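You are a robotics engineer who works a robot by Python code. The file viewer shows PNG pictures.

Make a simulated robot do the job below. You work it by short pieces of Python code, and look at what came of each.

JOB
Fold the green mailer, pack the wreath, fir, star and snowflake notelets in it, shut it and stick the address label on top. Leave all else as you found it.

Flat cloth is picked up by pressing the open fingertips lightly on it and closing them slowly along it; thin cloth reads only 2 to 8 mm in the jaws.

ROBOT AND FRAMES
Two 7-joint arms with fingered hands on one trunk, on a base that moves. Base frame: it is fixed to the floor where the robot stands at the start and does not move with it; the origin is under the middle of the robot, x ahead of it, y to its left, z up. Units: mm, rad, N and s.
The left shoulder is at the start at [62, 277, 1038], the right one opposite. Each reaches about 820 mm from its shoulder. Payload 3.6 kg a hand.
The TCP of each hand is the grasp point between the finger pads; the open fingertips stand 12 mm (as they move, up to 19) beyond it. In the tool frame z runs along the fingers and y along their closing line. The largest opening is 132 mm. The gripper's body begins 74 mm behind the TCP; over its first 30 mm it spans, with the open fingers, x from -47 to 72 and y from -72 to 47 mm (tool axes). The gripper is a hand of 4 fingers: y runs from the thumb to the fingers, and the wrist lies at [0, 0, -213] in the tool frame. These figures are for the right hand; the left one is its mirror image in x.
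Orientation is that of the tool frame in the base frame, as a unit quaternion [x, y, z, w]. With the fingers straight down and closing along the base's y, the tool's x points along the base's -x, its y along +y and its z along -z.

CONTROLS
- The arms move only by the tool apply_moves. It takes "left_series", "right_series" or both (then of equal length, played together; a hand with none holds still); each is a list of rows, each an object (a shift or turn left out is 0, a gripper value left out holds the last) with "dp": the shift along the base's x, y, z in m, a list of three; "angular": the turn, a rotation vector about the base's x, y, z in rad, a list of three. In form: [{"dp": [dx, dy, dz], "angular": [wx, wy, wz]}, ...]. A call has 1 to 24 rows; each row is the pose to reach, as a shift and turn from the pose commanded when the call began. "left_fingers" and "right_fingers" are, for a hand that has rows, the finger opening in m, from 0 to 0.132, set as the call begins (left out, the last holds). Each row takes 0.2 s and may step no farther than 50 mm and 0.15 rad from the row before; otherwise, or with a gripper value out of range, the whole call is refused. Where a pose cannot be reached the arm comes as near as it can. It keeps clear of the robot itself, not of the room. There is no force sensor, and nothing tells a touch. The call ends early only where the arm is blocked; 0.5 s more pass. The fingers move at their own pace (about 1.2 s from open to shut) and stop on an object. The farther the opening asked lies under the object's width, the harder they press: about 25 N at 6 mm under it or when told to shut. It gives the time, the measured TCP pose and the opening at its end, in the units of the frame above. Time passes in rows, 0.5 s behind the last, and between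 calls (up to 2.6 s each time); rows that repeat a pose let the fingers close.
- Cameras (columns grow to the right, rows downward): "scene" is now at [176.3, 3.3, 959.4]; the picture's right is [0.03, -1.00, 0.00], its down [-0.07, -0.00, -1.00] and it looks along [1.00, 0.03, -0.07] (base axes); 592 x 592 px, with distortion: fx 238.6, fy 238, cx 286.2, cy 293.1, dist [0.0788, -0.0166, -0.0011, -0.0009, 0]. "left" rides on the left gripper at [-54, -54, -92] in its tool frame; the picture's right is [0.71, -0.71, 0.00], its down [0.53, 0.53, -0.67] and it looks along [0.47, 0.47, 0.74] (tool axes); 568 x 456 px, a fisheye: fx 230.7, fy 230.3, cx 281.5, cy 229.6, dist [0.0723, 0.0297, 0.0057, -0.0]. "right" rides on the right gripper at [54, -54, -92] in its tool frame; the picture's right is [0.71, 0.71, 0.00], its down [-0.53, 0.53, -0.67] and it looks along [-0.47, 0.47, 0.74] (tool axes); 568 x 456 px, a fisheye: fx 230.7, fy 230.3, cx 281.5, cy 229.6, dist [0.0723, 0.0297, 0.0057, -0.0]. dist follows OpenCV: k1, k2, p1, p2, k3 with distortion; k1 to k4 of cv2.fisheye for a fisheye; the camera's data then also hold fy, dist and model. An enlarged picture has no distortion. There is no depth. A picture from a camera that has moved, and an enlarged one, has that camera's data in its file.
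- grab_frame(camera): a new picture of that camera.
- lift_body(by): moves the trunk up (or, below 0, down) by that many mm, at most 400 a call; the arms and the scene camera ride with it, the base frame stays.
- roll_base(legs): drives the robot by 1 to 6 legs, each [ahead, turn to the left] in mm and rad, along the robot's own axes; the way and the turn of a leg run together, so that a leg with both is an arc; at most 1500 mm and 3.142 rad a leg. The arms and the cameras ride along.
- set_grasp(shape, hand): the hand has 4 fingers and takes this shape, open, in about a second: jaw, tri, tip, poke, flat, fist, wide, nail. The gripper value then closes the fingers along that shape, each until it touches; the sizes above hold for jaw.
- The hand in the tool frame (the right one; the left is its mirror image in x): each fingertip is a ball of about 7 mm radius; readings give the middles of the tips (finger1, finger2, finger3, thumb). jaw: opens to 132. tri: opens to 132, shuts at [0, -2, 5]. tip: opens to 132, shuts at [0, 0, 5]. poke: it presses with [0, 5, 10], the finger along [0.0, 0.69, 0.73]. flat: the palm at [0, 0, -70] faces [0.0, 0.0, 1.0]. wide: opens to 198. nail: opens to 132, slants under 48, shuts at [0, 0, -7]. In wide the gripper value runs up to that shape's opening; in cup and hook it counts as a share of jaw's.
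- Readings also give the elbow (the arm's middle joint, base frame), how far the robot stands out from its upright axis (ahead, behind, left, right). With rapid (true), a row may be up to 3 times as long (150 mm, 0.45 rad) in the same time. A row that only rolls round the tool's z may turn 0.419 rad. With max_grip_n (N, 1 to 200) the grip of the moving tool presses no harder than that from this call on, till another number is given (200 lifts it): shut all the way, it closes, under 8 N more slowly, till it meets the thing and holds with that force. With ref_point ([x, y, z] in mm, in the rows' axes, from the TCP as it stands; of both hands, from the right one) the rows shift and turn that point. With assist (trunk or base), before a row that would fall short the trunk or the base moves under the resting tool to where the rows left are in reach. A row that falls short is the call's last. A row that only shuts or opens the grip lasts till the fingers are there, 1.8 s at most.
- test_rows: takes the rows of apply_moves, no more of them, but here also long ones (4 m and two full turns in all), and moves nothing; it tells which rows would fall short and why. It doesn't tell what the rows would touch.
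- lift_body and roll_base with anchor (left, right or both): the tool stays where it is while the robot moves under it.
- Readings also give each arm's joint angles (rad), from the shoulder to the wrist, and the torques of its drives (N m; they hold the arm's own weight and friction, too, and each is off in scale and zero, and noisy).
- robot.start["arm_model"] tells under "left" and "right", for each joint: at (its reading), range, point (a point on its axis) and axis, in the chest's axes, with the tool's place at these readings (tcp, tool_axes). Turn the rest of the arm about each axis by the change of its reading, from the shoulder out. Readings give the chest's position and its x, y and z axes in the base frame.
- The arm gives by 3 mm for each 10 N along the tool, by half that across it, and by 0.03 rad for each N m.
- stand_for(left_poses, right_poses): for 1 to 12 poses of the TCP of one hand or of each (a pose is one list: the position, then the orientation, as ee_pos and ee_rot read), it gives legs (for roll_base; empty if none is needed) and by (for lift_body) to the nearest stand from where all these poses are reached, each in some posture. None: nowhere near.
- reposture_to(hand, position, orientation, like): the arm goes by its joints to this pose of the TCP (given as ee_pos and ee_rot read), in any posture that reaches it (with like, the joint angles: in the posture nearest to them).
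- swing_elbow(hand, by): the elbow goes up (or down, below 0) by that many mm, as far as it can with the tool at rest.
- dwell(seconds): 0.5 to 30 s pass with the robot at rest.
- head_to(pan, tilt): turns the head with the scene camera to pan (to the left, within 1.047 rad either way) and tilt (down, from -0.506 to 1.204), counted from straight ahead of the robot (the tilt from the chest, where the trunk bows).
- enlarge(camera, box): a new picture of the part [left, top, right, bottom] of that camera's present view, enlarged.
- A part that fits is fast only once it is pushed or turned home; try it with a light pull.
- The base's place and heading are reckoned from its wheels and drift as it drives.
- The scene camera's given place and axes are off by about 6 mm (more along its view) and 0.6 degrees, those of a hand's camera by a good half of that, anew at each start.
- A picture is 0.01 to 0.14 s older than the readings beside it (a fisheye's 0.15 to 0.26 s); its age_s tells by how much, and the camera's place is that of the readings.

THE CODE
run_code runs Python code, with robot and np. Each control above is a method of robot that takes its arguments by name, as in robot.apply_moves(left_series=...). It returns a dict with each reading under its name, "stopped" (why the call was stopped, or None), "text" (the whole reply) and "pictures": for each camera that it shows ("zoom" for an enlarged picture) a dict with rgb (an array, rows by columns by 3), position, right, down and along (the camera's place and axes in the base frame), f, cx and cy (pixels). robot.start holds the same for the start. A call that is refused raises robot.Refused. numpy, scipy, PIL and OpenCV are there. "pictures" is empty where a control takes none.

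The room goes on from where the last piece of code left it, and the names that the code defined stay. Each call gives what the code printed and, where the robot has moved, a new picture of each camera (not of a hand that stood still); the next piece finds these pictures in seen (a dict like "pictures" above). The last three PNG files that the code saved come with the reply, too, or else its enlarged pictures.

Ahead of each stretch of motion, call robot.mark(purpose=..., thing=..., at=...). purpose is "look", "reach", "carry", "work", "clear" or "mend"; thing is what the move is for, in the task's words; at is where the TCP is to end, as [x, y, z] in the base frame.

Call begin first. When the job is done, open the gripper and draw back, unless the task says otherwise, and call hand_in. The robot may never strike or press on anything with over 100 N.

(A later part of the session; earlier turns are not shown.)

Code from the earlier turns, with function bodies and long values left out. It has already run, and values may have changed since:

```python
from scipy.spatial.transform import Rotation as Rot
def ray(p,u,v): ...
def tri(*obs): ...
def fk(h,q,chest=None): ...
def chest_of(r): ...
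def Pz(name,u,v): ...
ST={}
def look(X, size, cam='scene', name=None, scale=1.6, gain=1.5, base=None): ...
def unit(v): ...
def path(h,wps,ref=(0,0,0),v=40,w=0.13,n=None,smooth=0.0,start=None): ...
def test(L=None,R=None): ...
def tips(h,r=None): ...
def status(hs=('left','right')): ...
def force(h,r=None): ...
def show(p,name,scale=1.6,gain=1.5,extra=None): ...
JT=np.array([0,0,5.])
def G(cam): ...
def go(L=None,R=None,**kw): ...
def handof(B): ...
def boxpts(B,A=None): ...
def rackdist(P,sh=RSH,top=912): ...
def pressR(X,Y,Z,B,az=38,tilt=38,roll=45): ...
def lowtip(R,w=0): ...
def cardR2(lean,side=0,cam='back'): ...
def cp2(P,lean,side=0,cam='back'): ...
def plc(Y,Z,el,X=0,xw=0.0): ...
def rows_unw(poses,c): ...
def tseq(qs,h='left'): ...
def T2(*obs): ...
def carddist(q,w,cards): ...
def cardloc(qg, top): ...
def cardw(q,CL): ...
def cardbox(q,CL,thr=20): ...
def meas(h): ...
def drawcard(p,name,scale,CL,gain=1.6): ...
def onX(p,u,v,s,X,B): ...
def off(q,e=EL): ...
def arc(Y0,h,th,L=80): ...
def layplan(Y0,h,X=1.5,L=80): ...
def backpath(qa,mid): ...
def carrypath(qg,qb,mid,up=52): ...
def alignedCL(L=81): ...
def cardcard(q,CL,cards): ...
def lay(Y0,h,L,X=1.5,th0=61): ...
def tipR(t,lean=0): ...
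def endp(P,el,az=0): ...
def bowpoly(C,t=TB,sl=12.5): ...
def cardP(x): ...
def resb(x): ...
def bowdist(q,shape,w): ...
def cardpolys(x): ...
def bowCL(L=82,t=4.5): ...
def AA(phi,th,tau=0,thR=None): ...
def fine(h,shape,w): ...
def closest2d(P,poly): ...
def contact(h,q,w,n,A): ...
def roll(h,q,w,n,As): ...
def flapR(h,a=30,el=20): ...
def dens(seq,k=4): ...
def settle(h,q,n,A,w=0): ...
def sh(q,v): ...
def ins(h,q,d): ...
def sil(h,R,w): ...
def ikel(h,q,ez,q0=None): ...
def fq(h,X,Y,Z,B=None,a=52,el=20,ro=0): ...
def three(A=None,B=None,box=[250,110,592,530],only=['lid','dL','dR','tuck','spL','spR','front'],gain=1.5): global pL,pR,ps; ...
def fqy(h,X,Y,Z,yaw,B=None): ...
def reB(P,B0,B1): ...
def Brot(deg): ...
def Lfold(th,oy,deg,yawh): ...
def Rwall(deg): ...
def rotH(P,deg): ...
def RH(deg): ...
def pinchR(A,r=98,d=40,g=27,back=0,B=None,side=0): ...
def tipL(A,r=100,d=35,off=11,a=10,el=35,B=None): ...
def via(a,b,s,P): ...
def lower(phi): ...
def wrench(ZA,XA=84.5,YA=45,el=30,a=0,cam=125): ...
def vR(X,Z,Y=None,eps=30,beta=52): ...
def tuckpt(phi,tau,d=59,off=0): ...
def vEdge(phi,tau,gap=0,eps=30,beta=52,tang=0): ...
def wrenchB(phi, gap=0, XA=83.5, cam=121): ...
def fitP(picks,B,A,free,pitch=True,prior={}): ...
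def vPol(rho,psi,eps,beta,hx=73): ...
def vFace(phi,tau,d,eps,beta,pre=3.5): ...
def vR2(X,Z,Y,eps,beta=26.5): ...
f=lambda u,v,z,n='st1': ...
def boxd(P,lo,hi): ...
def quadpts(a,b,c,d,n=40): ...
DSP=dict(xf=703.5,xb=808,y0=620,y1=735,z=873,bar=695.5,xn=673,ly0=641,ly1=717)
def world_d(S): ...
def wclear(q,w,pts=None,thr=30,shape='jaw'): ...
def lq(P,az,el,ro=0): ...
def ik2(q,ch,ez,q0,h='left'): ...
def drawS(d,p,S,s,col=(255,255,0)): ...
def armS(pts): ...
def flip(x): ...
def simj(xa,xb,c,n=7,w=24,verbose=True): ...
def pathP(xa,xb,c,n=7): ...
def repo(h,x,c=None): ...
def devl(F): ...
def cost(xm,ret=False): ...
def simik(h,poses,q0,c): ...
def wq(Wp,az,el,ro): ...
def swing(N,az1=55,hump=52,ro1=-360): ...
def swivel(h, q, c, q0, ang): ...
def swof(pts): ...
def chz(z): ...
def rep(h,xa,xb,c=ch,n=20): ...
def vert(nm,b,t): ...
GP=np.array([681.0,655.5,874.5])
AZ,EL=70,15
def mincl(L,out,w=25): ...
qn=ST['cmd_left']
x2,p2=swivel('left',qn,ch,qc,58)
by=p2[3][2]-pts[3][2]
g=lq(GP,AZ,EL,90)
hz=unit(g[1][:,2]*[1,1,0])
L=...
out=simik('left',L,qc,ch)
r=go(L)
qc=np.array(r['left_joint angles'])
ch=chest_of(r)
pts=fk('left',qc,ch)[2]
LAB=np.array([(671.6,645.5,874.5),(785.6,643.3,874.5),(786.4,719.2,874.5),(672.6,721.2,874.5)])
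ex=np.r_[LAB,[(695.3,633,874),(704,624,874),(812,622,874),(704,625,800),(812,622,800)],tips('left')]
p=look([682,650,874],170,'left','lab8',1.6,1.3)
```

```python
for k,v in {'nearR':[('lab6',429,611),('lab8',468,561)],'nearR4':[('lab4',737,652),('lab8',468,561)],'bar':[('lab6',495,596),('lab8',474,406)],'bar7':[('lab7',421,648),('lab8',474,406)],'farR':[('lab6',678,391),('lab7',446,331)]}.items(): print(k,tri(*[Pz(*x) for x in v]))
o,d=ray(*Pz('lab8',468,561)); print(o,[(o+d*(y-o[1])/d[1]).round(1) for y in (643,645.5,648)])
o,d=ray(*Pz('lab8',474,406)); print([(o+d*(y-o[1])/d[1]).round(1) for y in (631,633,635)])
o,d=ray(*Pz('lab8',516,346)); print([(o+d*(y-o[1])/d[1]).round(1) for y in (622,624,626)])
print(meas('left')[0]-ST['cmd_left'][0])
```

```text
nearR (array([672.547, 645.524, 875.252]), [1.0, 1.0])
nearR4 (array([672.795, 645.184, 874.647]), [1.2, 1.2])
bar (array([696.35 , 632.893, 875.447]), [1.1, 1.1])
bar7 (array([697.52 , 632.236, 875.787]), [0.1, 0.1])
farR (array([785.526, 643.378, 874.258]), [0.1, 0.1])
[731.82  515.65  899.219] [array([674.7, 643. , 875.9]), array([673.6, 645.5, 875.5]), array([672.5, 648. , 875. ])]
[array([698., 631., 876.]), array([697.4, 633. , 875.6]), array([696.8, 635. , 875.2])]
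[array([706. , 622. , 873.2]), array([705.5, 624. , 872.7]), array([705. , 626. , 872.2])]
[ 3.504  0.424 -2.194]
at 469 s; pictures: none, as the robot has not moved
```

```python
DSP.update(xf=705.5,bar=697.3,z=875); LAB=LAB+[1.5,0,1]
L=path('left',[lq((674.5,633,877.6),75,EL,90)+(8,),lq((680.5,655.5,878),70,EL,90)+(7,)],ref=JT,smooth=0.4); out=simik('left',L,qc,ch)
for q,(x,p_) in zip(L,out): print((q[0]+q[1]@JT).round(),x.round(2),round(swof(p_)),wclear((q[0]+[0.8,0,-2.5],q[1]),25,p_,thr=30))
robot.mark(purpose='reach',thing='address label: its free end',at=L[-1][0].tolist())
r=go(L); qc=np.array(r['left_joint angles']); ch=chest_of(r); pts=fk('left',qc,ch)[2]; m=meas('left'); print(swof(pts),wclear(m,25,pts,thr=40),m[0]+m[1]@JT,tips('left').round(1),force('left'))
ex=np.r_[LAB,[(697.3,633,875.5),(705.5,624,873)],tips('left')]
p=look([682,650,874],150,'left','lab9',1.6,1.3); show(p,'v0',1.6,1.3,extra=ex)
p=look([600,470,900],110,'right','rr',1.6,1.1)
```

```text
[674. 630. 877.] [ 1.22 -0.12  1.43  1.37 -1.82 -0.55  1.62] 61 {'blk:th': 10.3, 'bar:f1': 7.8}
[676. 637. 878.] [ 1.23 -0.11  1.47  1.38 -1.77 -0.5   1.54] 62 {'blk:th': 8.4, 'bar:th': 4.3}
[677. 643. 878.] [ 1.24 -0.1   1.5   1.39 -1.72 -0.46  1.47] 63 {'gus:body': 28.3, 'blk:th': 6.1, 'bar:th': 2.9}
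[679. 649. 878.] [ 1.26 -0.09  1.53  1.39 -1.66 -0.42  1.4 ] 65 {'gus:body': 21.4, 'blk:th': 3.8, 'bar:th': 1.8}
[681. 656. 878.] [ 1.27 -0.07  1.56  1.39 -1.6  -0.38  1.31] 66 {'card:arm': 26.1, 'gus:body': 15.0, 'blk:th': 2.5, 'bar:th': 0.8}
5 rows: every row is in reach
left pos [679.6, 652.1, 876.7] err [ 0.752  1.138 -2.594] rot err [-0.001, 0.001, -0.001] w 25.3 elbow [438.3, 224.7, 928.4] 
   q [1.257, -0.068, 1.545, 1.384, -1.587, -0.391, 1.312] tau [15.64, 4.93, -6.74, 1.96, -0.08, 0.57, -0.02] 
   tips tool [[-18.7, 0.4, 5.0], [-0.3, 18.6, 5.3], [19.0, -0.3, 4.6], [-0.6, -19.4, 4.8]] 
   tips box [[244.3, 816.8, 87.1], [221.3, 828.6, 86.9], [217.6, 821.8, 61.0], [242.2, 809.8, 61.3]]
t 470.2 chest [122.1, -0.5, 1048.3] stopped None
65.17062895243411 {'card:arm': 26.0, 'gus:body': 14.2, 'blk:th': 2.5, 'bar:th': 1.0} [681.257 656.635 875.401] [[694.6 655.5 888.4]
 [670.4 664.6 888.2]
 [667.5 657.5 862.3]
 [693.3 648.4 862.6]] [-2.422 -1.616 -1.208]
at 470 s; pictures: scene, left, lab9.png, v0.png, rr.png
```

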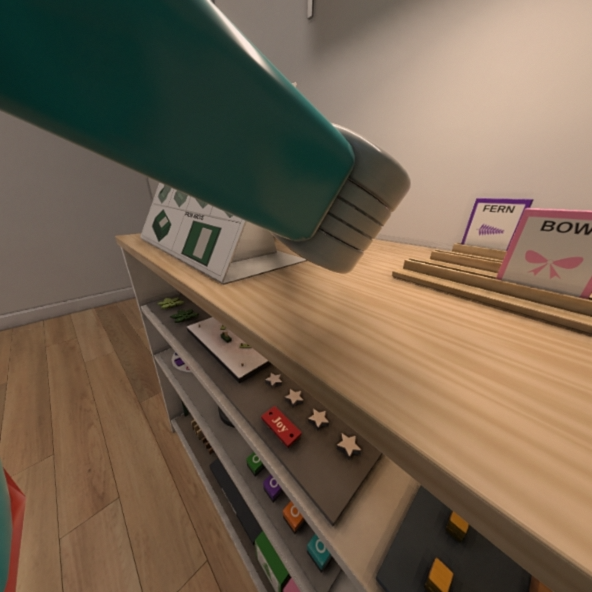

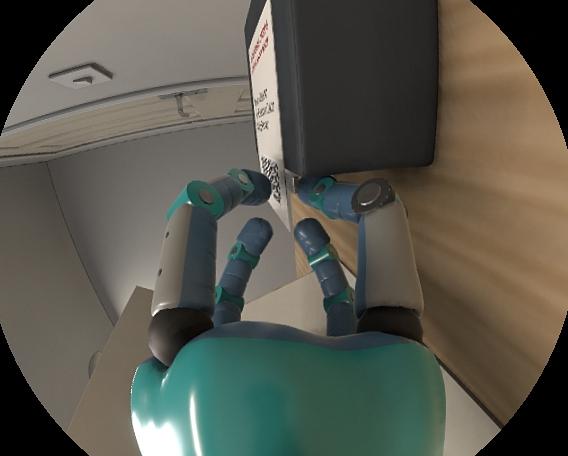

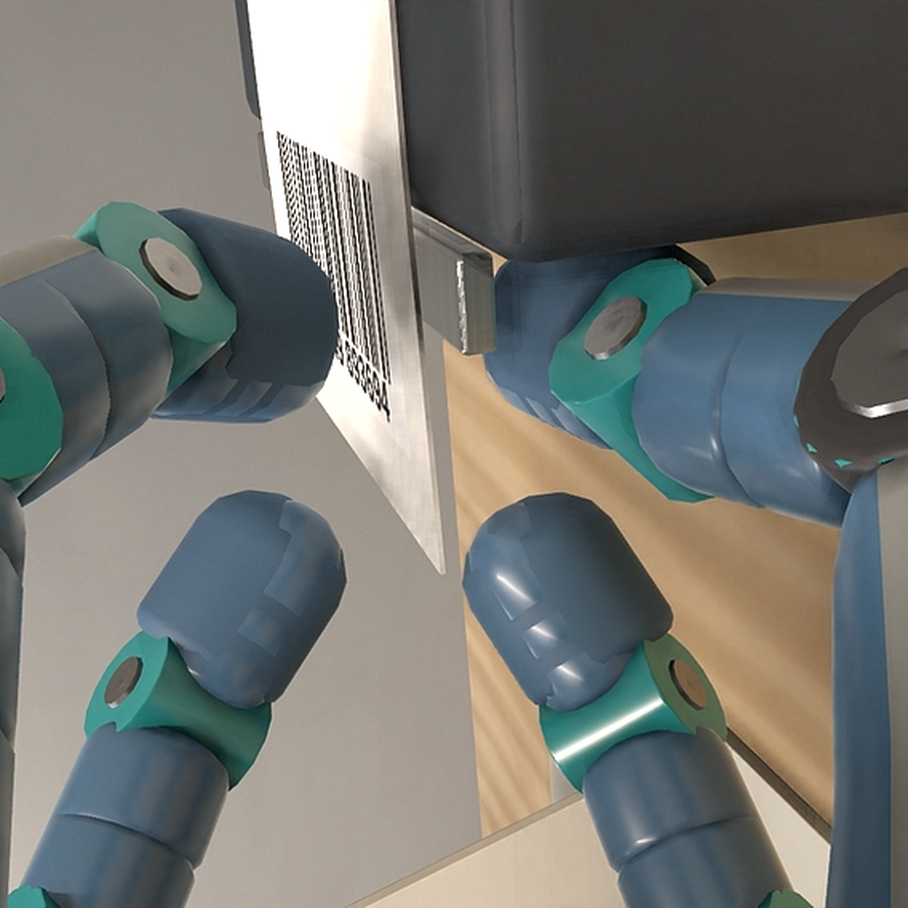

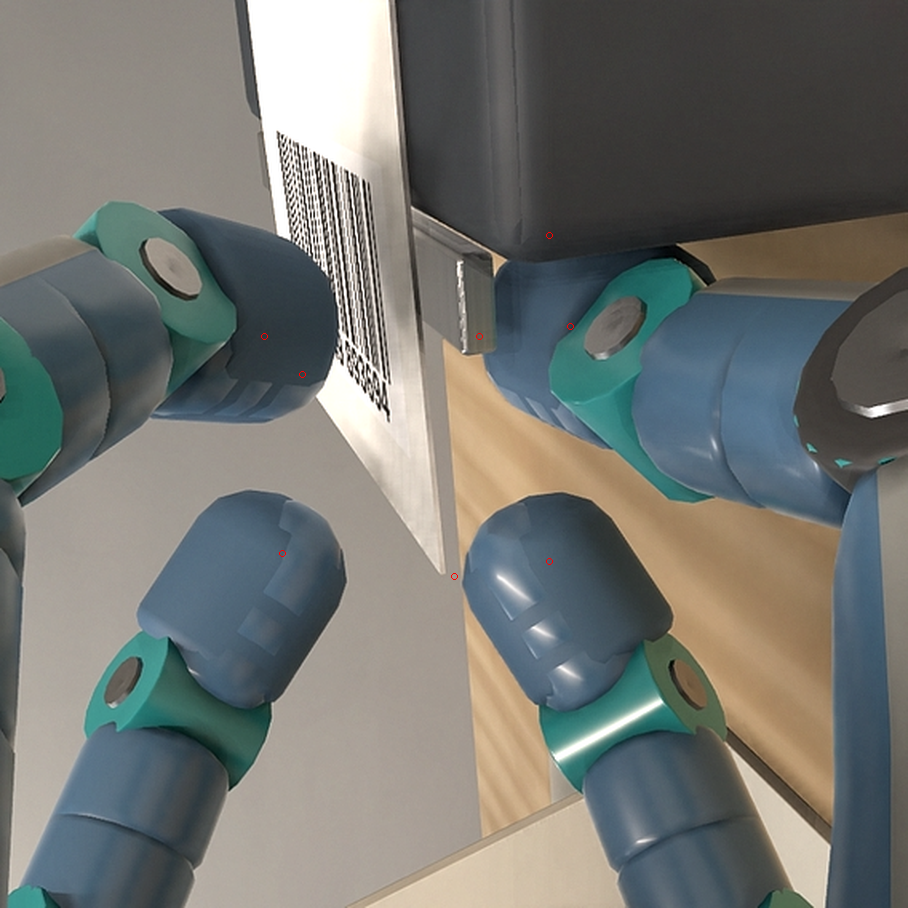

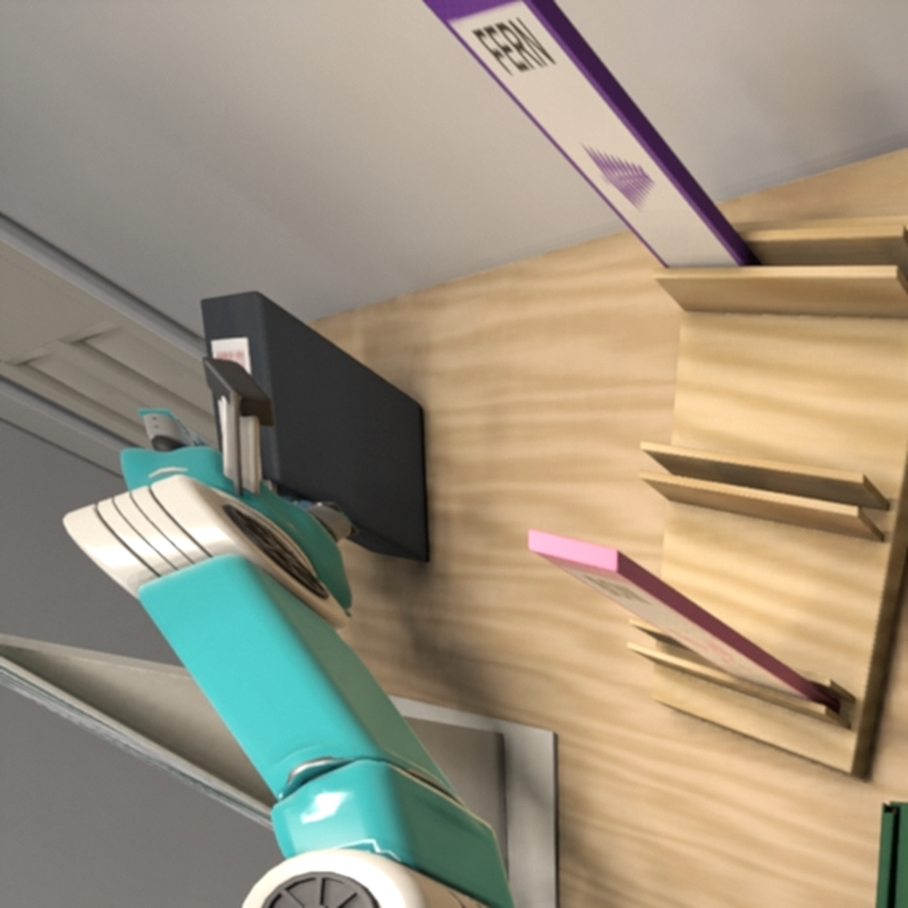

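```python
q=sh(ST['cmd_left'],[0,0,0]); q=(q[0]+[0.7,0,0.3],q[1])
robot.mark(purpose='reach',thing='address label: pinch its free end',at=q[0].tolist())
r=go([q]*5,lf=0,max_grip_n=22); m=meas('left'); print(m[0]+m[1]@JT,tips('left').round(1),force('left'))
p=look([690,650,874],170,'left','lab10',1.6,1.3)
```

```text
5 rows: every row is in reach
left pos [681.1, 651.4, 880.4] err [1.552 0.438 0.806] rot err [0.005, -0.005, 0.002] w 1.6 elbow [438.9, 226.3, 924.8] 
   q [1.255, -0.065, 1.538, 1.377, -1.597, -0.393, 1.33] tau [13.21, 3.28, -5.14, 2.0, -0.18, -0.41, -0.05] 
   tips tool [[-6.6, 0.1, 6.0], [0.5, 4.9, 4.8], [6.4, 0.1, 4.4], [1.0, -5.9, 3.4]] 
   tips box [[237.7, 818.5, 82.2], [229.4, 820.8, 80.9], [227.7, 819.1, 73.7], [234.5, 814.5, 73.5]]
t 472.3 chest [122.1, -0.7, 1048.3] stopped None
[682.75  655.948 879.137] [[687.8 656.4 883.5]
 [679.4 657.8 882.2]
 [677.9 655.9 875. ]
 [685.1 652.1 874.8]] [1.965 2.298 1.33 ]
at 472 s; pictures: scene, left, lab10.png
```

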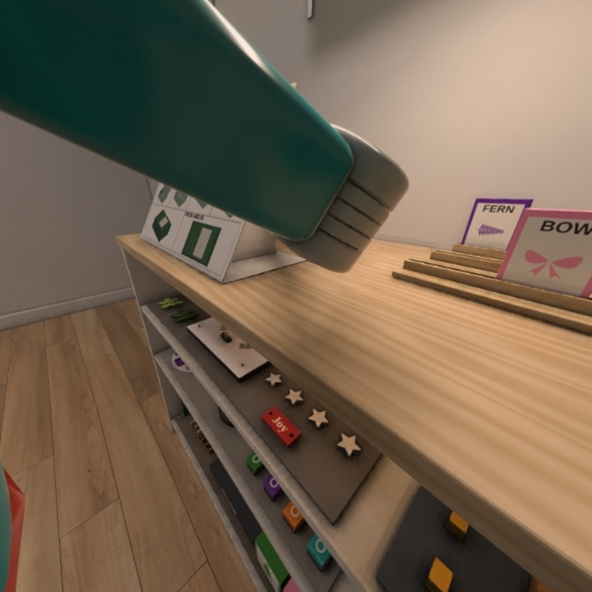

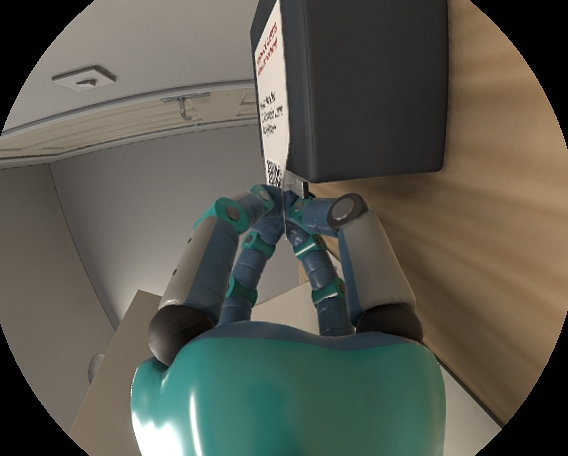

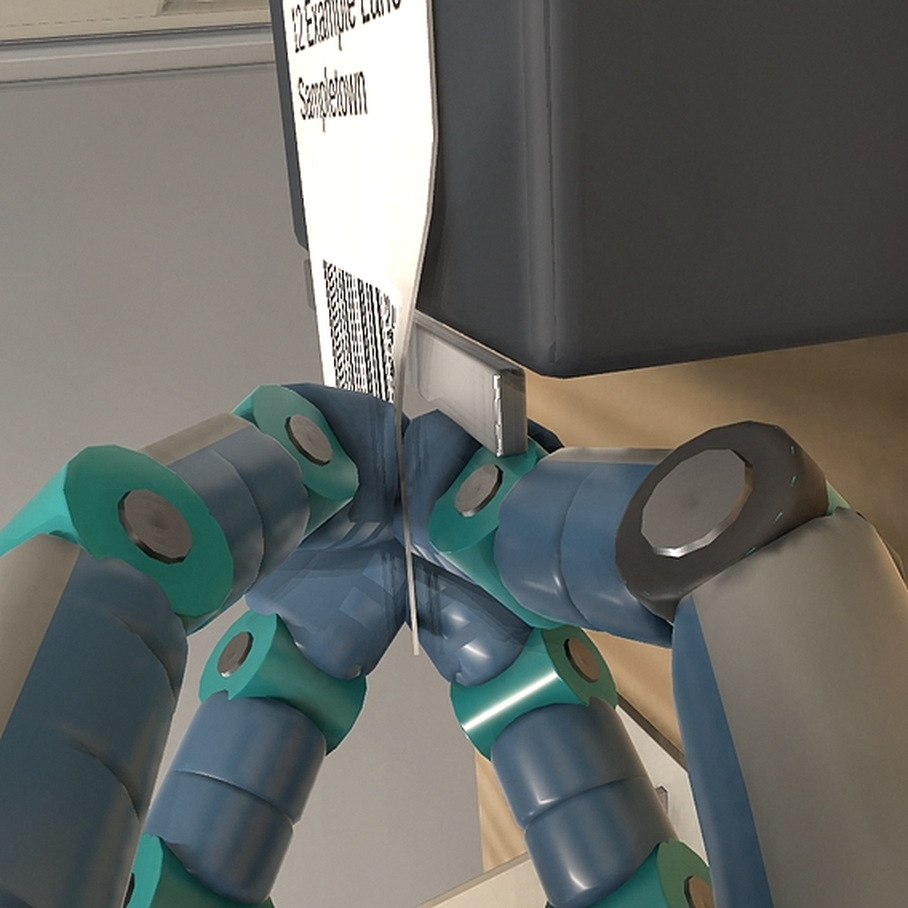

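```python
c=ST['cmd_left']; P0=c[0]+c[1]@JT; print(P0)
L=path('left',[lq(P0+[2,0,12],70,15,94)+(5,),lq(P0+[9,0,30],70,15,102)+(7,)],ref=JT,smooth=0.4); qc=np.array(ST['r']['left_joint angles']); out=simik('left',L,qc,ch)
for q,(x,p_) in zip(L,out): print((q[0]+q[1]@JT).round(),x.round(2),round(swof(p_)),wclear(q,0,p_,thr=30))
robot.mark(purpose='work',thing='address label: peel it off the dispenser',at=L[-1][0].tolist())
r=go(L); m=meas('left'); print(m[0]+m[1]@JT,force('left'))
show(G('left'),'v1',2,1.3); p=look([720,660,885],200,'left','lab11',1.6,1.3); p=look([720,660,890],60,'right','rr',1.6,1.1)
```

```text
[681.2 655.5 878.3]
[682. 656. 883.] [ 1.27 -0.07  1.55  1.39 -1.58 -0.4   1.27] 65 {'card:arm': 25.4, 'gus:body': 17.3, 'blk:th': 8.7, 'bar:th': 1.4}
[683. 656. 887.] [ 1.28 -0.07  1.55  1.39 -1.58 -0.4   1.24] 66 {'card:arm': 24.6, 'gus:body': 19.0, 'blk:th': 8.4, 'bar:th': 1.2}
[684. 656. 891.] [ 1.28 -0.06  1.55  1.39 -1.58 -0.41  1.2 ] 66 {'card:arm': 23.8, 'gus:body': 21.1, 'blk:th': 8.3, 'bar:th': 1.8}
[686. 656. 897.] [ 1.29 -0.06  1.54  1.39 -1.58 -0.41  1.15] 66 {'card:arm': 23.2, 'gus:body': 24.4, 'blk:th': 9.0, 'bar:th': 4.3}
[688. 656. 903.] [ 1.3  -0.05  1.54  1.38 -1.59 -0.42  1.11] 66 {'card:arm': 22.5, 'gus:body': 27.8, 'blk:th': 10.8, 'bar:th': 8.2}
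[690. 656. 908.] [ 1.31 -0.05  1.54  1.38 -1.59 -0.43  1.06] 66 {'card:arm': 21.9, 'blk:th': 13.7, 'bar:th': 12.8}
6 rows: every row is in reach
left pos [691.1, 652.2, 908.0] err [ 2.552  1.238 -1.594] rot err [-0.006, 0.0, 0.001] w 1.6 elbow [451.0, 224.2, 944.7] 
   q [1.323, -0.042, 1.552, 1.363, -1.623, -0.421, 1.082] tau [16.03, 4.67, -6.87, 1.83, -0.12, 0.53, 0.03] 
   tips tool [[-6.0, -0.7, 4.6], [0.3, 6.5, 4.9], [6.0, 0.2, 5.6], [1.0, -5.9, 3.4]] 
   tips box [[247.6, 816.1, 108.1], [239.8, 821.1, 110.5], [237.9, 820.3, 102.2], [243.4, 814.5, 100.5]]
t 474.1 chest [122.1, -0.5, 1048.8] stopped None
[692.746 656.733 906.68 ] [-1.55  -0.562 -1.55 ]
at 474 s; pictures: scene, left, v1.png, lab11.png, rr.png
```

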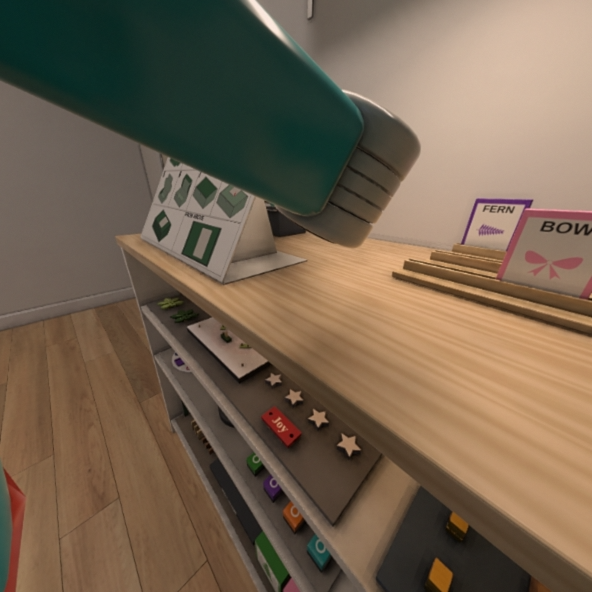

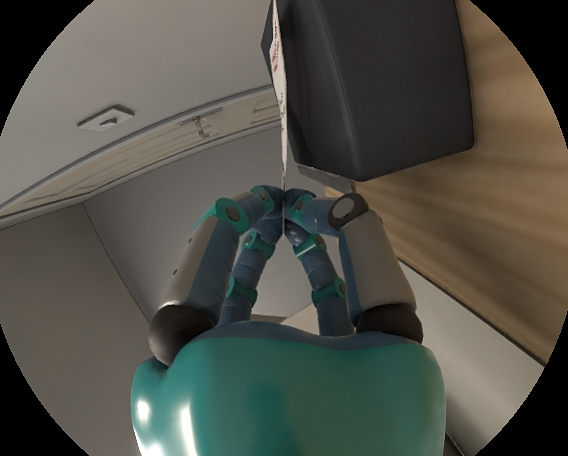

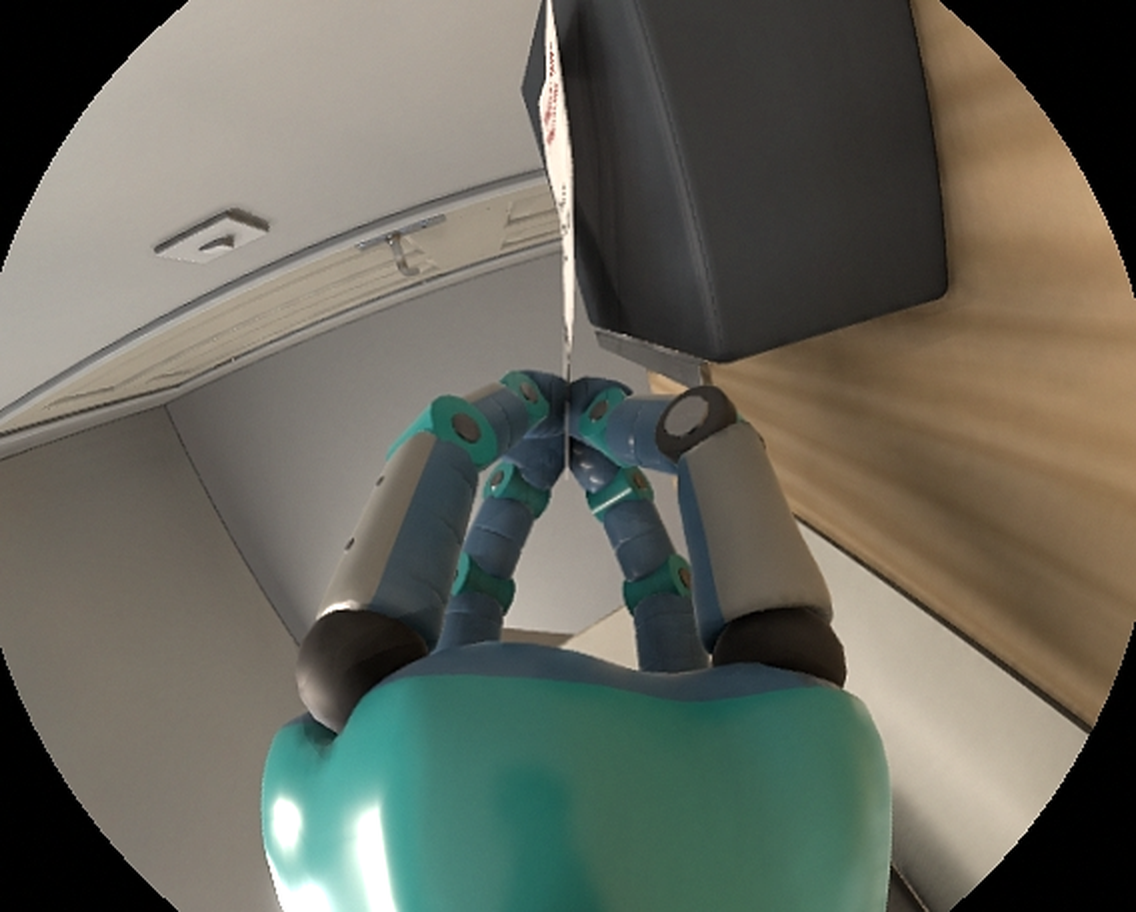

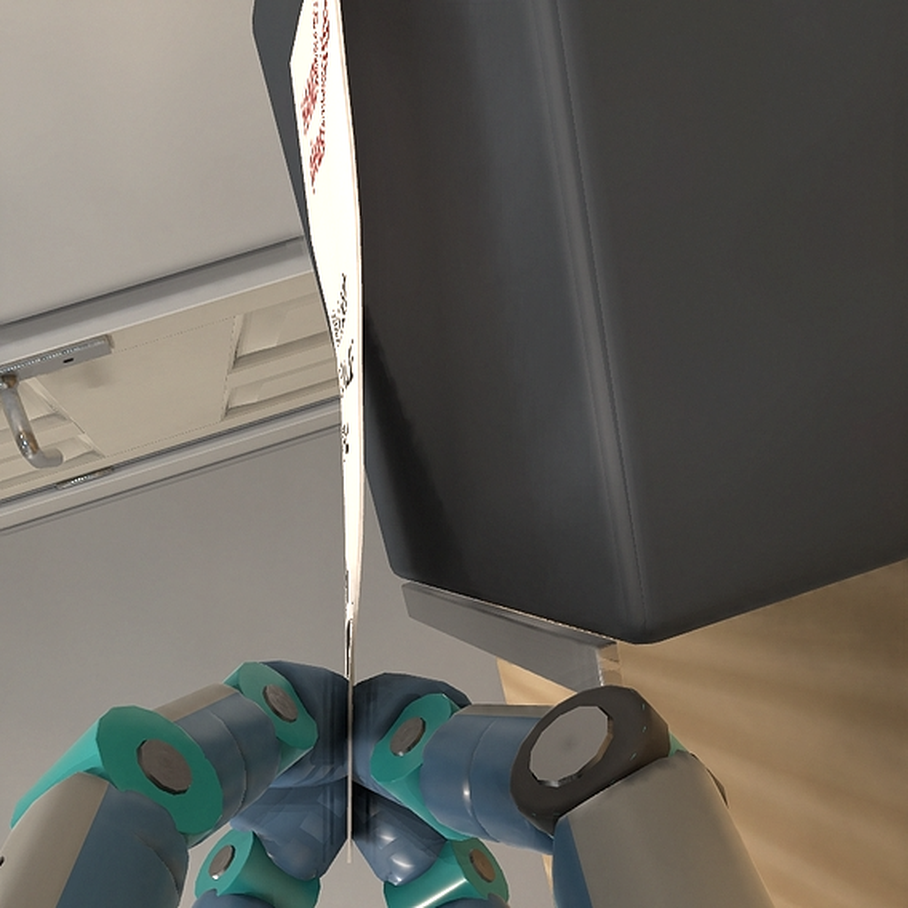

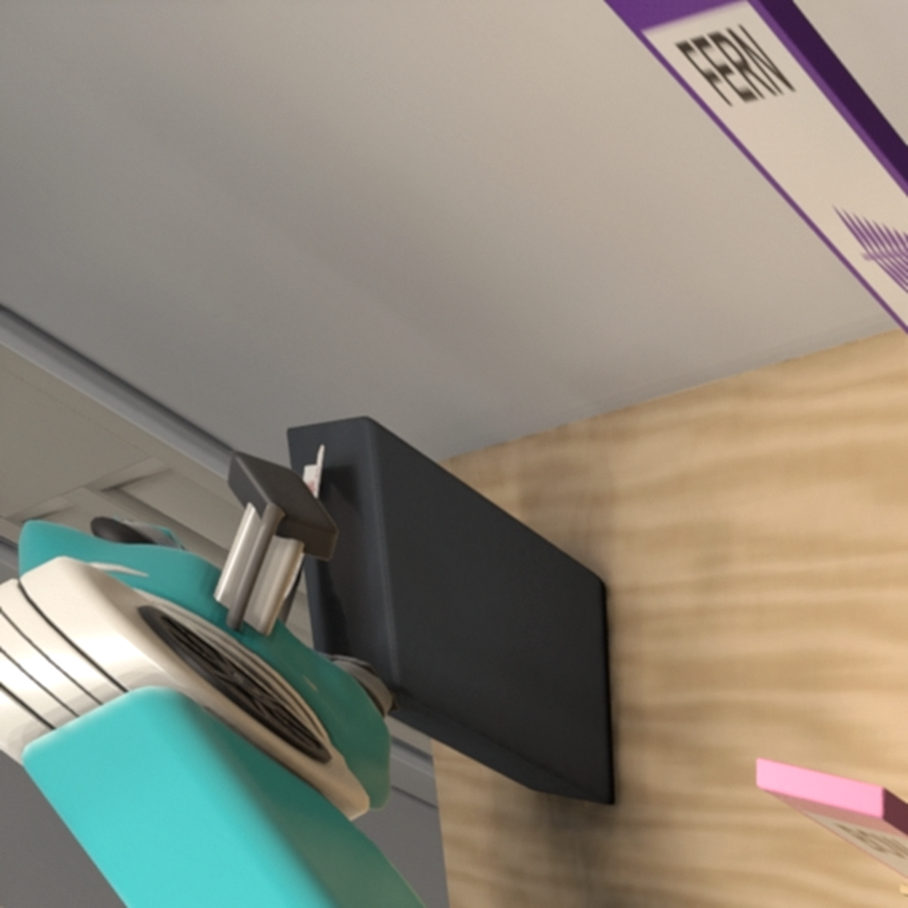

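```python
def simik2(h,poses,q0,c,lo2=-0.125):
    q=np.array(q0,float); out=[]
    for P_,R_ in [x[:2] for x in poses]:
        for it in range(14):
            P,Rt,pts,axs=fk(h,q,c); e=np.r_[(P_-P)/1000,Rot.from_matrix(R_@Rt.T).as_rotvec()*0.3]
            J=np.r_[np.cross(axs,P-pts).T/1000,axs.T*0.3]; dq=J.T@np.linalg.solve(J@J.T+1e-5*np.eye(6),e)
            if q[1]+dq[1]<lo2:
                n=np.linalg.svd(J)[2][-1]
                if abs(n[1])>0.03: dq=dq+n*(lo2-q[1]-dq[1])/n[1]
                else: dq=dq-0.05*n*np.sign(n[2])
            q=q+dq*min(1,0.1/max(1e-9,np.abs(dq).max()))
        out.append((q.copy(),pts))
    return out
# label in the tool frame (nominal): plane of the pinch
g0=lq((682.7,656,875.5),70,0,90); LT=(np.c_[LAB[:,:2],[875.5]*4]-g0[0])@g0[1]; print(LT.round(1))
def labS(q,droop=0):
    s,t=np.meshgrid(np.linspace(0,1,5),np.linspace(0,1,4)); s=s.ravel()[:,None]; t=t.ravel()[:,None]; P=(LT[0]*(1-s)+LT[1]*s)*(1-t)+(LT[3]*(1-s)+LT[2]*s)*t
    return np.c_[P@q[1].T+q[0],np.zeros(len(P))]
def labcl(q,thr=60): return {k:round(float(v.min())) for k,v in world_d(labS(q)).items() if v.min()<thr}
qc=np.array(ST['r']['left_joint angles']); ch=chest_of(ST['r'])
wps=[lq((705,650,950),69,14,94)+(12,),wq((660,375,1040),64,14,90)+(30,),wq((570,285,1115),20,20,90)+(40,),wq((555,165,1115),-45,24,90)+(40,),wq((625,45,1060),-102.5,24,84)+(35,)]
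L=path('left',wps,ref=(0,0,-213),smooth=1.2,w=0.135); out=simik2('left',L,qc,ch)
for q,(x,p_) in zip(L,out): print((q[0]+q[1]@JT).round(),x.round(2),round(swof(p_)),p_[3].round(),wclear(q,0,p_,thr=45),labcl(q))
test(L)
```

```text
[[  3.8   3.8  -8.2]
 [-72.4 -72.4  28.8]
 [-54.6 -54.6 100.4]
 [ 21.5  21.5  63.3]]
[695. 654. 921.] [ 1.34 -0.04  1.55  1.37 -1.61 -0.43  1.09] 67 [450. 224. 952.] {'card:arm': 20.3, 'gus:body': 37.8, 'blk:th': 23.7, 'bar:th': 25.2} {'blk': 9, 'bar': 30}
[700. 650. 933.] [ 1.36 -0.04  1.54  1.37 -1.62 -0.44  1.13] 67 [452. 223. 958.] {'card:arm': 19.3, 'blk:th': 36.4, 'bar:th': 38.5} {'blk': 25, 'bar': 44}
[706. 643. 946.] [ 1.38 -0.05  1.52  1.37 -1.64 -0.46  1.18] 67 [453. 220. 963.] {'card:arm': 20.4} {'blk': 41, 'bar': 58}
[716. 627. 958.] [ 1.4  -0.07  1.5   1.37 -1.66 -0.48  1.21] 66 [453. 212. 969.] {'card:arm': 25.8} {'blk': 56}
[729. 605. 970.] [ 1.43 -0.1   1.48  1.37 -1.67 -0.5   1.23] 66 [452. 200. 975.] {'card:arm': 33.8} {'wall': 58}
[739. 580. 982.] [ 1.37 -0.12  1.32  1.38 -1.57 -0.62  1.24] 58 [446. 196. 960.] {'card:arm': 41.3} {'wall': 47}
[751. 551. 993.] [ 1.27 -0.12  1.1   1.42 -1.34 -0.76  1.14] 47 [437. 201. 936.] {'card:body': 43.7} {'wall': 31}
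[ 763.  518. 1002.] [ 1.19 -0.12  0.93  1.49 -1.11 -0.87  1.  ] 39 [430. 204. 918.] {'card:body': 41.6} {'wall': 15}
[ 768.  483. 1011.] [ 1.13 -0.12  0.8   1.58 -0.91 -0.99  0.88] 33 [423. 206. 905.] {'card:body': 42.4} {'wall': 7}
[ 770.  446. 1020.] [ 1.1  -0.12  0.7   1.66 -0.76 -1.1   0.79] 28 [418. 207. 896.] {'table:arm': 44.3} {'wall': 6}
[ 770.  407. 1028.] [ 1.07 -0.12  0.61  1.73 -0.63 -1.21  0.72] 25 [414. 207. 890.] {'table:arm': 38.4} {'wall': 8}
[ 769.  366. 1033.] [ 1.05 -0.12  0.54  1.78 -0.51 -1.3   0.68] 22 [411. 206. 886.] {'table:arm': 34.4} {'wall': 14}
[ 769.  325. 1037.] [ 1.04 -0.12  0.48  1.81 -0.4  -1.37  0.64] 19 [409. 206. 883.] {'table:arm': 31.2} {'wall': 20}
[ 770.  285. 1037.] [ 1.02 -0.12  0.42  1.82 -0.29 -1.41  0.62] 17 [407. 205. 880.] {'table:arm': 28.3} {'wall': 28}
[ 768.  243. 1036.] [ 1.01 -0.12  0.37  1.83 -0.19 -1.45  0.6 ] 14 [405. 205. 878.] {'table:arm': 25.8} {'wall': 39}
[ 764.  203. 1034.] [ 1.   -0.12  0.32  1.83 -0.08 -1.48  0.58] 12 [403. 204. 876.] {'table:arm': 23.8} {'wall': 55}
[ 756.  162. 1032.] [ 1.   -0.12  0.27  1.83  0.03 -1.51  0.57] 10 [401. 203. 874.] {'table:arm': 22.3} {}
[ 744.  123. 1031.] [ 0.99 -0.12  0.22  1.83  0.13 -1.53  0.56] 8 [400. 202. 873.] {'table:arm': 21.4} {}
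[ 730.   86. 1029.] [ 0.99 -0.12  0.18  1.82  0.24 -1.55  0.55] 6 [400. 201. 873.] {'table:arm': 20.9} {}
[ 714.   49. 1026.] [ 0.99 -0.12  0.13  1.8   0.35 -1.56  0.53] 4 [399. 200. 873.] {'table:arm': 21.0} {}
[ 698.   15. 1021.] [ 0.99 -0.12  0.09  1.77  0.46 -1.56  0.51] 2 [399. 199. 874.] {'table:arm': 21.6} {}
[ 683.  -18. 1015.] [ 1.   -0.12  0.05  1.73  0.57 -1.54  0.48] 1 [400. 197. 875.] {'table:arm': 23.1} {}
[ 668.  -48. 1007.] [ 1.01 -0.12  0.02  1.66  0.68 -1.52  0.43] -1 [401. 195. 878.] {'table:arm': 25.7} {}
[652. -76. 999.] [ 1.02 -0.12 -0.01  1.59  0.79 -1.51  0.37] -3 [403. 193. 881.] {'table:arm': 29.5} {}
[635. -99. 992.] [ 1.04 -0.12 -0.05  1.52  0.9  -1.5   0.3 ] -5 [406. 191. 886.] {'table:arm': 34.5} {}
[ 617. -120.  985.] [ 1.07 -0.12 -0.08  1.44  1.02 -1.5   0.23] -6 [409. 188. 893.] {'table:arm': 40.8} {}
[ 599. -136.  978.] [ 1.1  -0.12 -0.1   1.35  1.13 -1.52  0.14] -8 [413. 184. 901.] {} {}
[ 582. -149.  971.] [ 1.14 -0.12 -0.13  1.25  1.24 -1.54  0.05] -11 [418. 181. 910.] {} {}
28 rows: every row is in reach
at 474 s; pictures: scene
```

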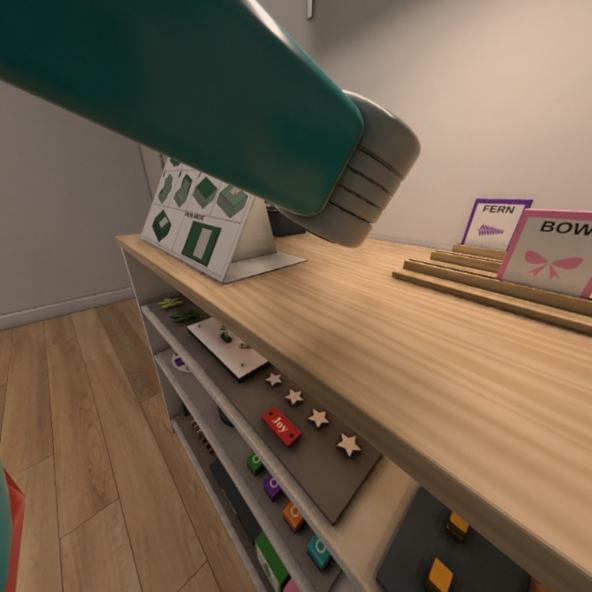

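```python
wps=[lq((702,648,945),70,14,93)+(12,),lq((728,545,960),72,15,90)+(28,)]
L=path('left',wps,ref=JT,smooth=0.8); out=simik2('left',L,qc,ch)
for q,(x,p_) in zip(L,out): print((q[0]+q[1]@JT).round(),x.round(2),round(swof(p_)),p_[3].round(),wclear(q,0,p_,thr=45),labcl(q))
qx=L[-1]; UP=110
for dz in (0,55,110):
    q=(qx[0]+[0,0,dz],qx[1]); c=chz(ch[0][2]+dz)
    print(dz,[(a,wclear(q,0,swivel('left',q,c,out[-1][0],a)[1],thr=60)) for a in (0,20,40)])
x,p_=swivel('left',q,c,out[-1][0],22)
wps=[wq((575,270,1165),35,28,90)+(40,),wq((565,160,1140),-40,32,90)+(40,),wq((628,40,1050),-102.5,25,84)+(35,)]
L2=path('left',wps,ref=(0,0,-213),smooth=1.2,w=0.14,start=q); o2=simik2('left',L2,x,c)
for q,(x,p_) in list(zip(L2,o2))[::2]+[(L2[-1],o2[-1])]: print((q[0]+q[1]@JT).round(),x.round(2),round(swof(p_)),p_[3].round(),wclear(q,0,p_,thr=70),labcl(q,80))
print(len(L2))
```

```text
[693. 653. 918.] [ 1.34 -0.05  1.55  1.37 -1.62 -0.43  1.11] 67 [449. 224. 950.] {'card:arm': 21.2, 'gus:body': 37.1, 'blk:th': 21.8, 'bar:th': 23.0} {'blk': 7, 'bar': 28}
[697. 651. 928.] [ 1.35 -0.04  1.53  1.37 -1.64 -0.44  1.16] 66 [450. 223. 954.] {'card:arm': 20.4, 'gus:body': 43.0, 'blk:th': 31.6, 'bar:th': 33.6} {'blk': 20, 'bar': 38}
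[700. 647. 938.] [ 1.36 -0.04  1.52  1.37 -1.65 -0.46  1.21] 66 [451. 222. 958.] {'card:arm': 20.6, 'blk:th': 42.2, 'bar:th': 44.1} {'blk': 33, 'bar': 48}
[704. 636. 945.] [ 1.37 -0.06  1.49  1.37 -1.69 -0.49  1.28] 65 [451. 216. 959.] {'card:arm': 25.3} {'blk': 43, 'bar': 57}
[710. 616. 949.] [ 1.37 -0.1   1.46  1.37 -1.75 -0.54  1.36] 64 [448. 205. 959.] {'card:arm': 35.4} {'blk': 48}
[716. 593. 953.] [ 1.31 -0.12  1.31  1.36 -1.72 -0.66  1.42] 57 [441. 201. 944.] {} {'blk': 53}
[722. 569. 957.] [ 1.23 -0.12  1.11  1.35 -1.64 -0.82  1.48] 47 [433. 205. 924.] {} {'blk': 58}
[728. 545. 960.] [ 1.19 -0.12  0.99  1.33 -1.62 -0.92  1.54] 42 [430. 205. 917.] {} {}
0 [(0, {'card:arm': 32.0, 'plate:arm': 59.3, 'table:arm': 21.6}), (20, {'table:arm': 31.3}), (40, {'table:arm': 59.9})]
55 [(0, {'card:arm': 29.7}), (20, {'card:arm': 53.0}), (40, {})]
110 [(0, {'card:arm': 26.5}), (20, {'card:arm': 48.8}), (40, {})]
[ 734.  518. 1068.] [ 1.   -0.05  0.66  1.38 -1.27 -1.11  1.42] 24 [408. 236. 998.] {'card:arm': 63.7} {'wall': 53}
[ 739.  453. 1065.] [ 0.94 -0.12  0.57  1.58 -0.97 -1.19  1.12] 23 [391. 215. 980.] {} {'wall': 41}
[ 741.  380. 1058.] [ 0.86 -0.12  0.41  1.72 -0.69 -1.35  0.98] 16 [377. 216. 963.] {} {'wall': 41}
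[ 754.  308. 1054.] [ 0.82 -0.12  0.31  1.75 -0.46 -1.38  0.87] 12 [370. 216. 955.] {} {'wall': 37}
[ 760.  233. 1046.] [ 0.8  -0.12  0.23  1.75 -0.24 -1.4   0.76] 9 [365. 216. 951.] {} {'fern': 73, 'wall': 49}
[ 752.  158. 1038.] [ 0.78 -0.12  0.15  1.74 -0.02 -1.41  0.66] 6 [361. 214. 947.] {} {'fern': 80}
[ 730.   87. 1029.] [ 0.77 -0.12  0.07  1.72  0.19 -1.43  0.56] 4 [359. 213. 945.] {} {}
[ 703.   18. 1016.] [ 0.77 -0.12 -0.    1.66  0.41 -1.43  0.45] 1 [358. 211. 946.] {} {}
[675. -47. 999.] [ 0.79 -0.12 -0.08  1.53  0.65 -1.38  0.3 ] -2 [362. 207. 950.] {} {}
[ 642. -100.  982.] [ 0.84 -0.12 -0.14  1.37  0.89 -1.35  0.12] -5 [369. 203. 960.] {} {}
[ 604. -139.  966.] [ 0.91 -0.12 -0.21  1.17  1.14 -1.37 -0.11] -10 [381. 196. 976.] {} {}
[ 585. -153.  958.] [ 0.96 -0.12 -0.26  1.05  1.27 -1.39 -0.23] -13 [389. 191. 988.] {} {}
22
at 474 s; pictures: none, as the robot has not moved
```

```python
robot.mark(purpose='carry',thing='address label to the lid of the mailer',at=L[-1][0].tolist())
r=go(L); qc=np.array(r['left_joint angles']); ch=chest_of(r); pts=fk('left',qc,ch)[2]; m=meas('left'); print(swof(pts),wclear(m,0,pts,thr=70))
ex=LT@m[1].T+m[0]
show(G('left'),'v1',2,1.3,extra=ex); p=look(ex.mean(0),70,'right','rr',1.6,1.1); show(p,'rr',1.6,1.1,extra=ex); p=look(ex.mean(0),120,'scene','z1',1.6,1.4); show(p,'z1',1.6,1.4,extra=ex)
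```

```text
8 rows: every row is in reach
left pos [728.1, 540.9, 958.0] err [ 1.592  0.493 -3.294] rot err [-0.001, 0.006, -0.002] w 1.4 elbow [426.0, 223.6, 900.9] 
   q [1.119, -0.068, 0.845, 1.318, -1.511, -1.021, 1.536] tau [15.98, 4.09, -5.08, 3.37, -0.42, 0.43, 0.02] 
   tips tool [[-6.0, -0.7, 4.6], [0.3, 6.5, 4.9], [6.0, 0.2, 5.6], [1.0, -5.9, 3.4]] 
   tips box [[271.2, 702.1, 159.1], [262.7, 706.5, 159.7], [262.4, 704.9, 151.3], [268.5, 699.5, 151.1]]
t 477.8 chest [122.2, -0.5, 1048.3] stopped None
33.428983597566926 {'table:arm': 49.5}
at 478 s; pictures: scene, left, v1.png, rr.png, z1.png
```

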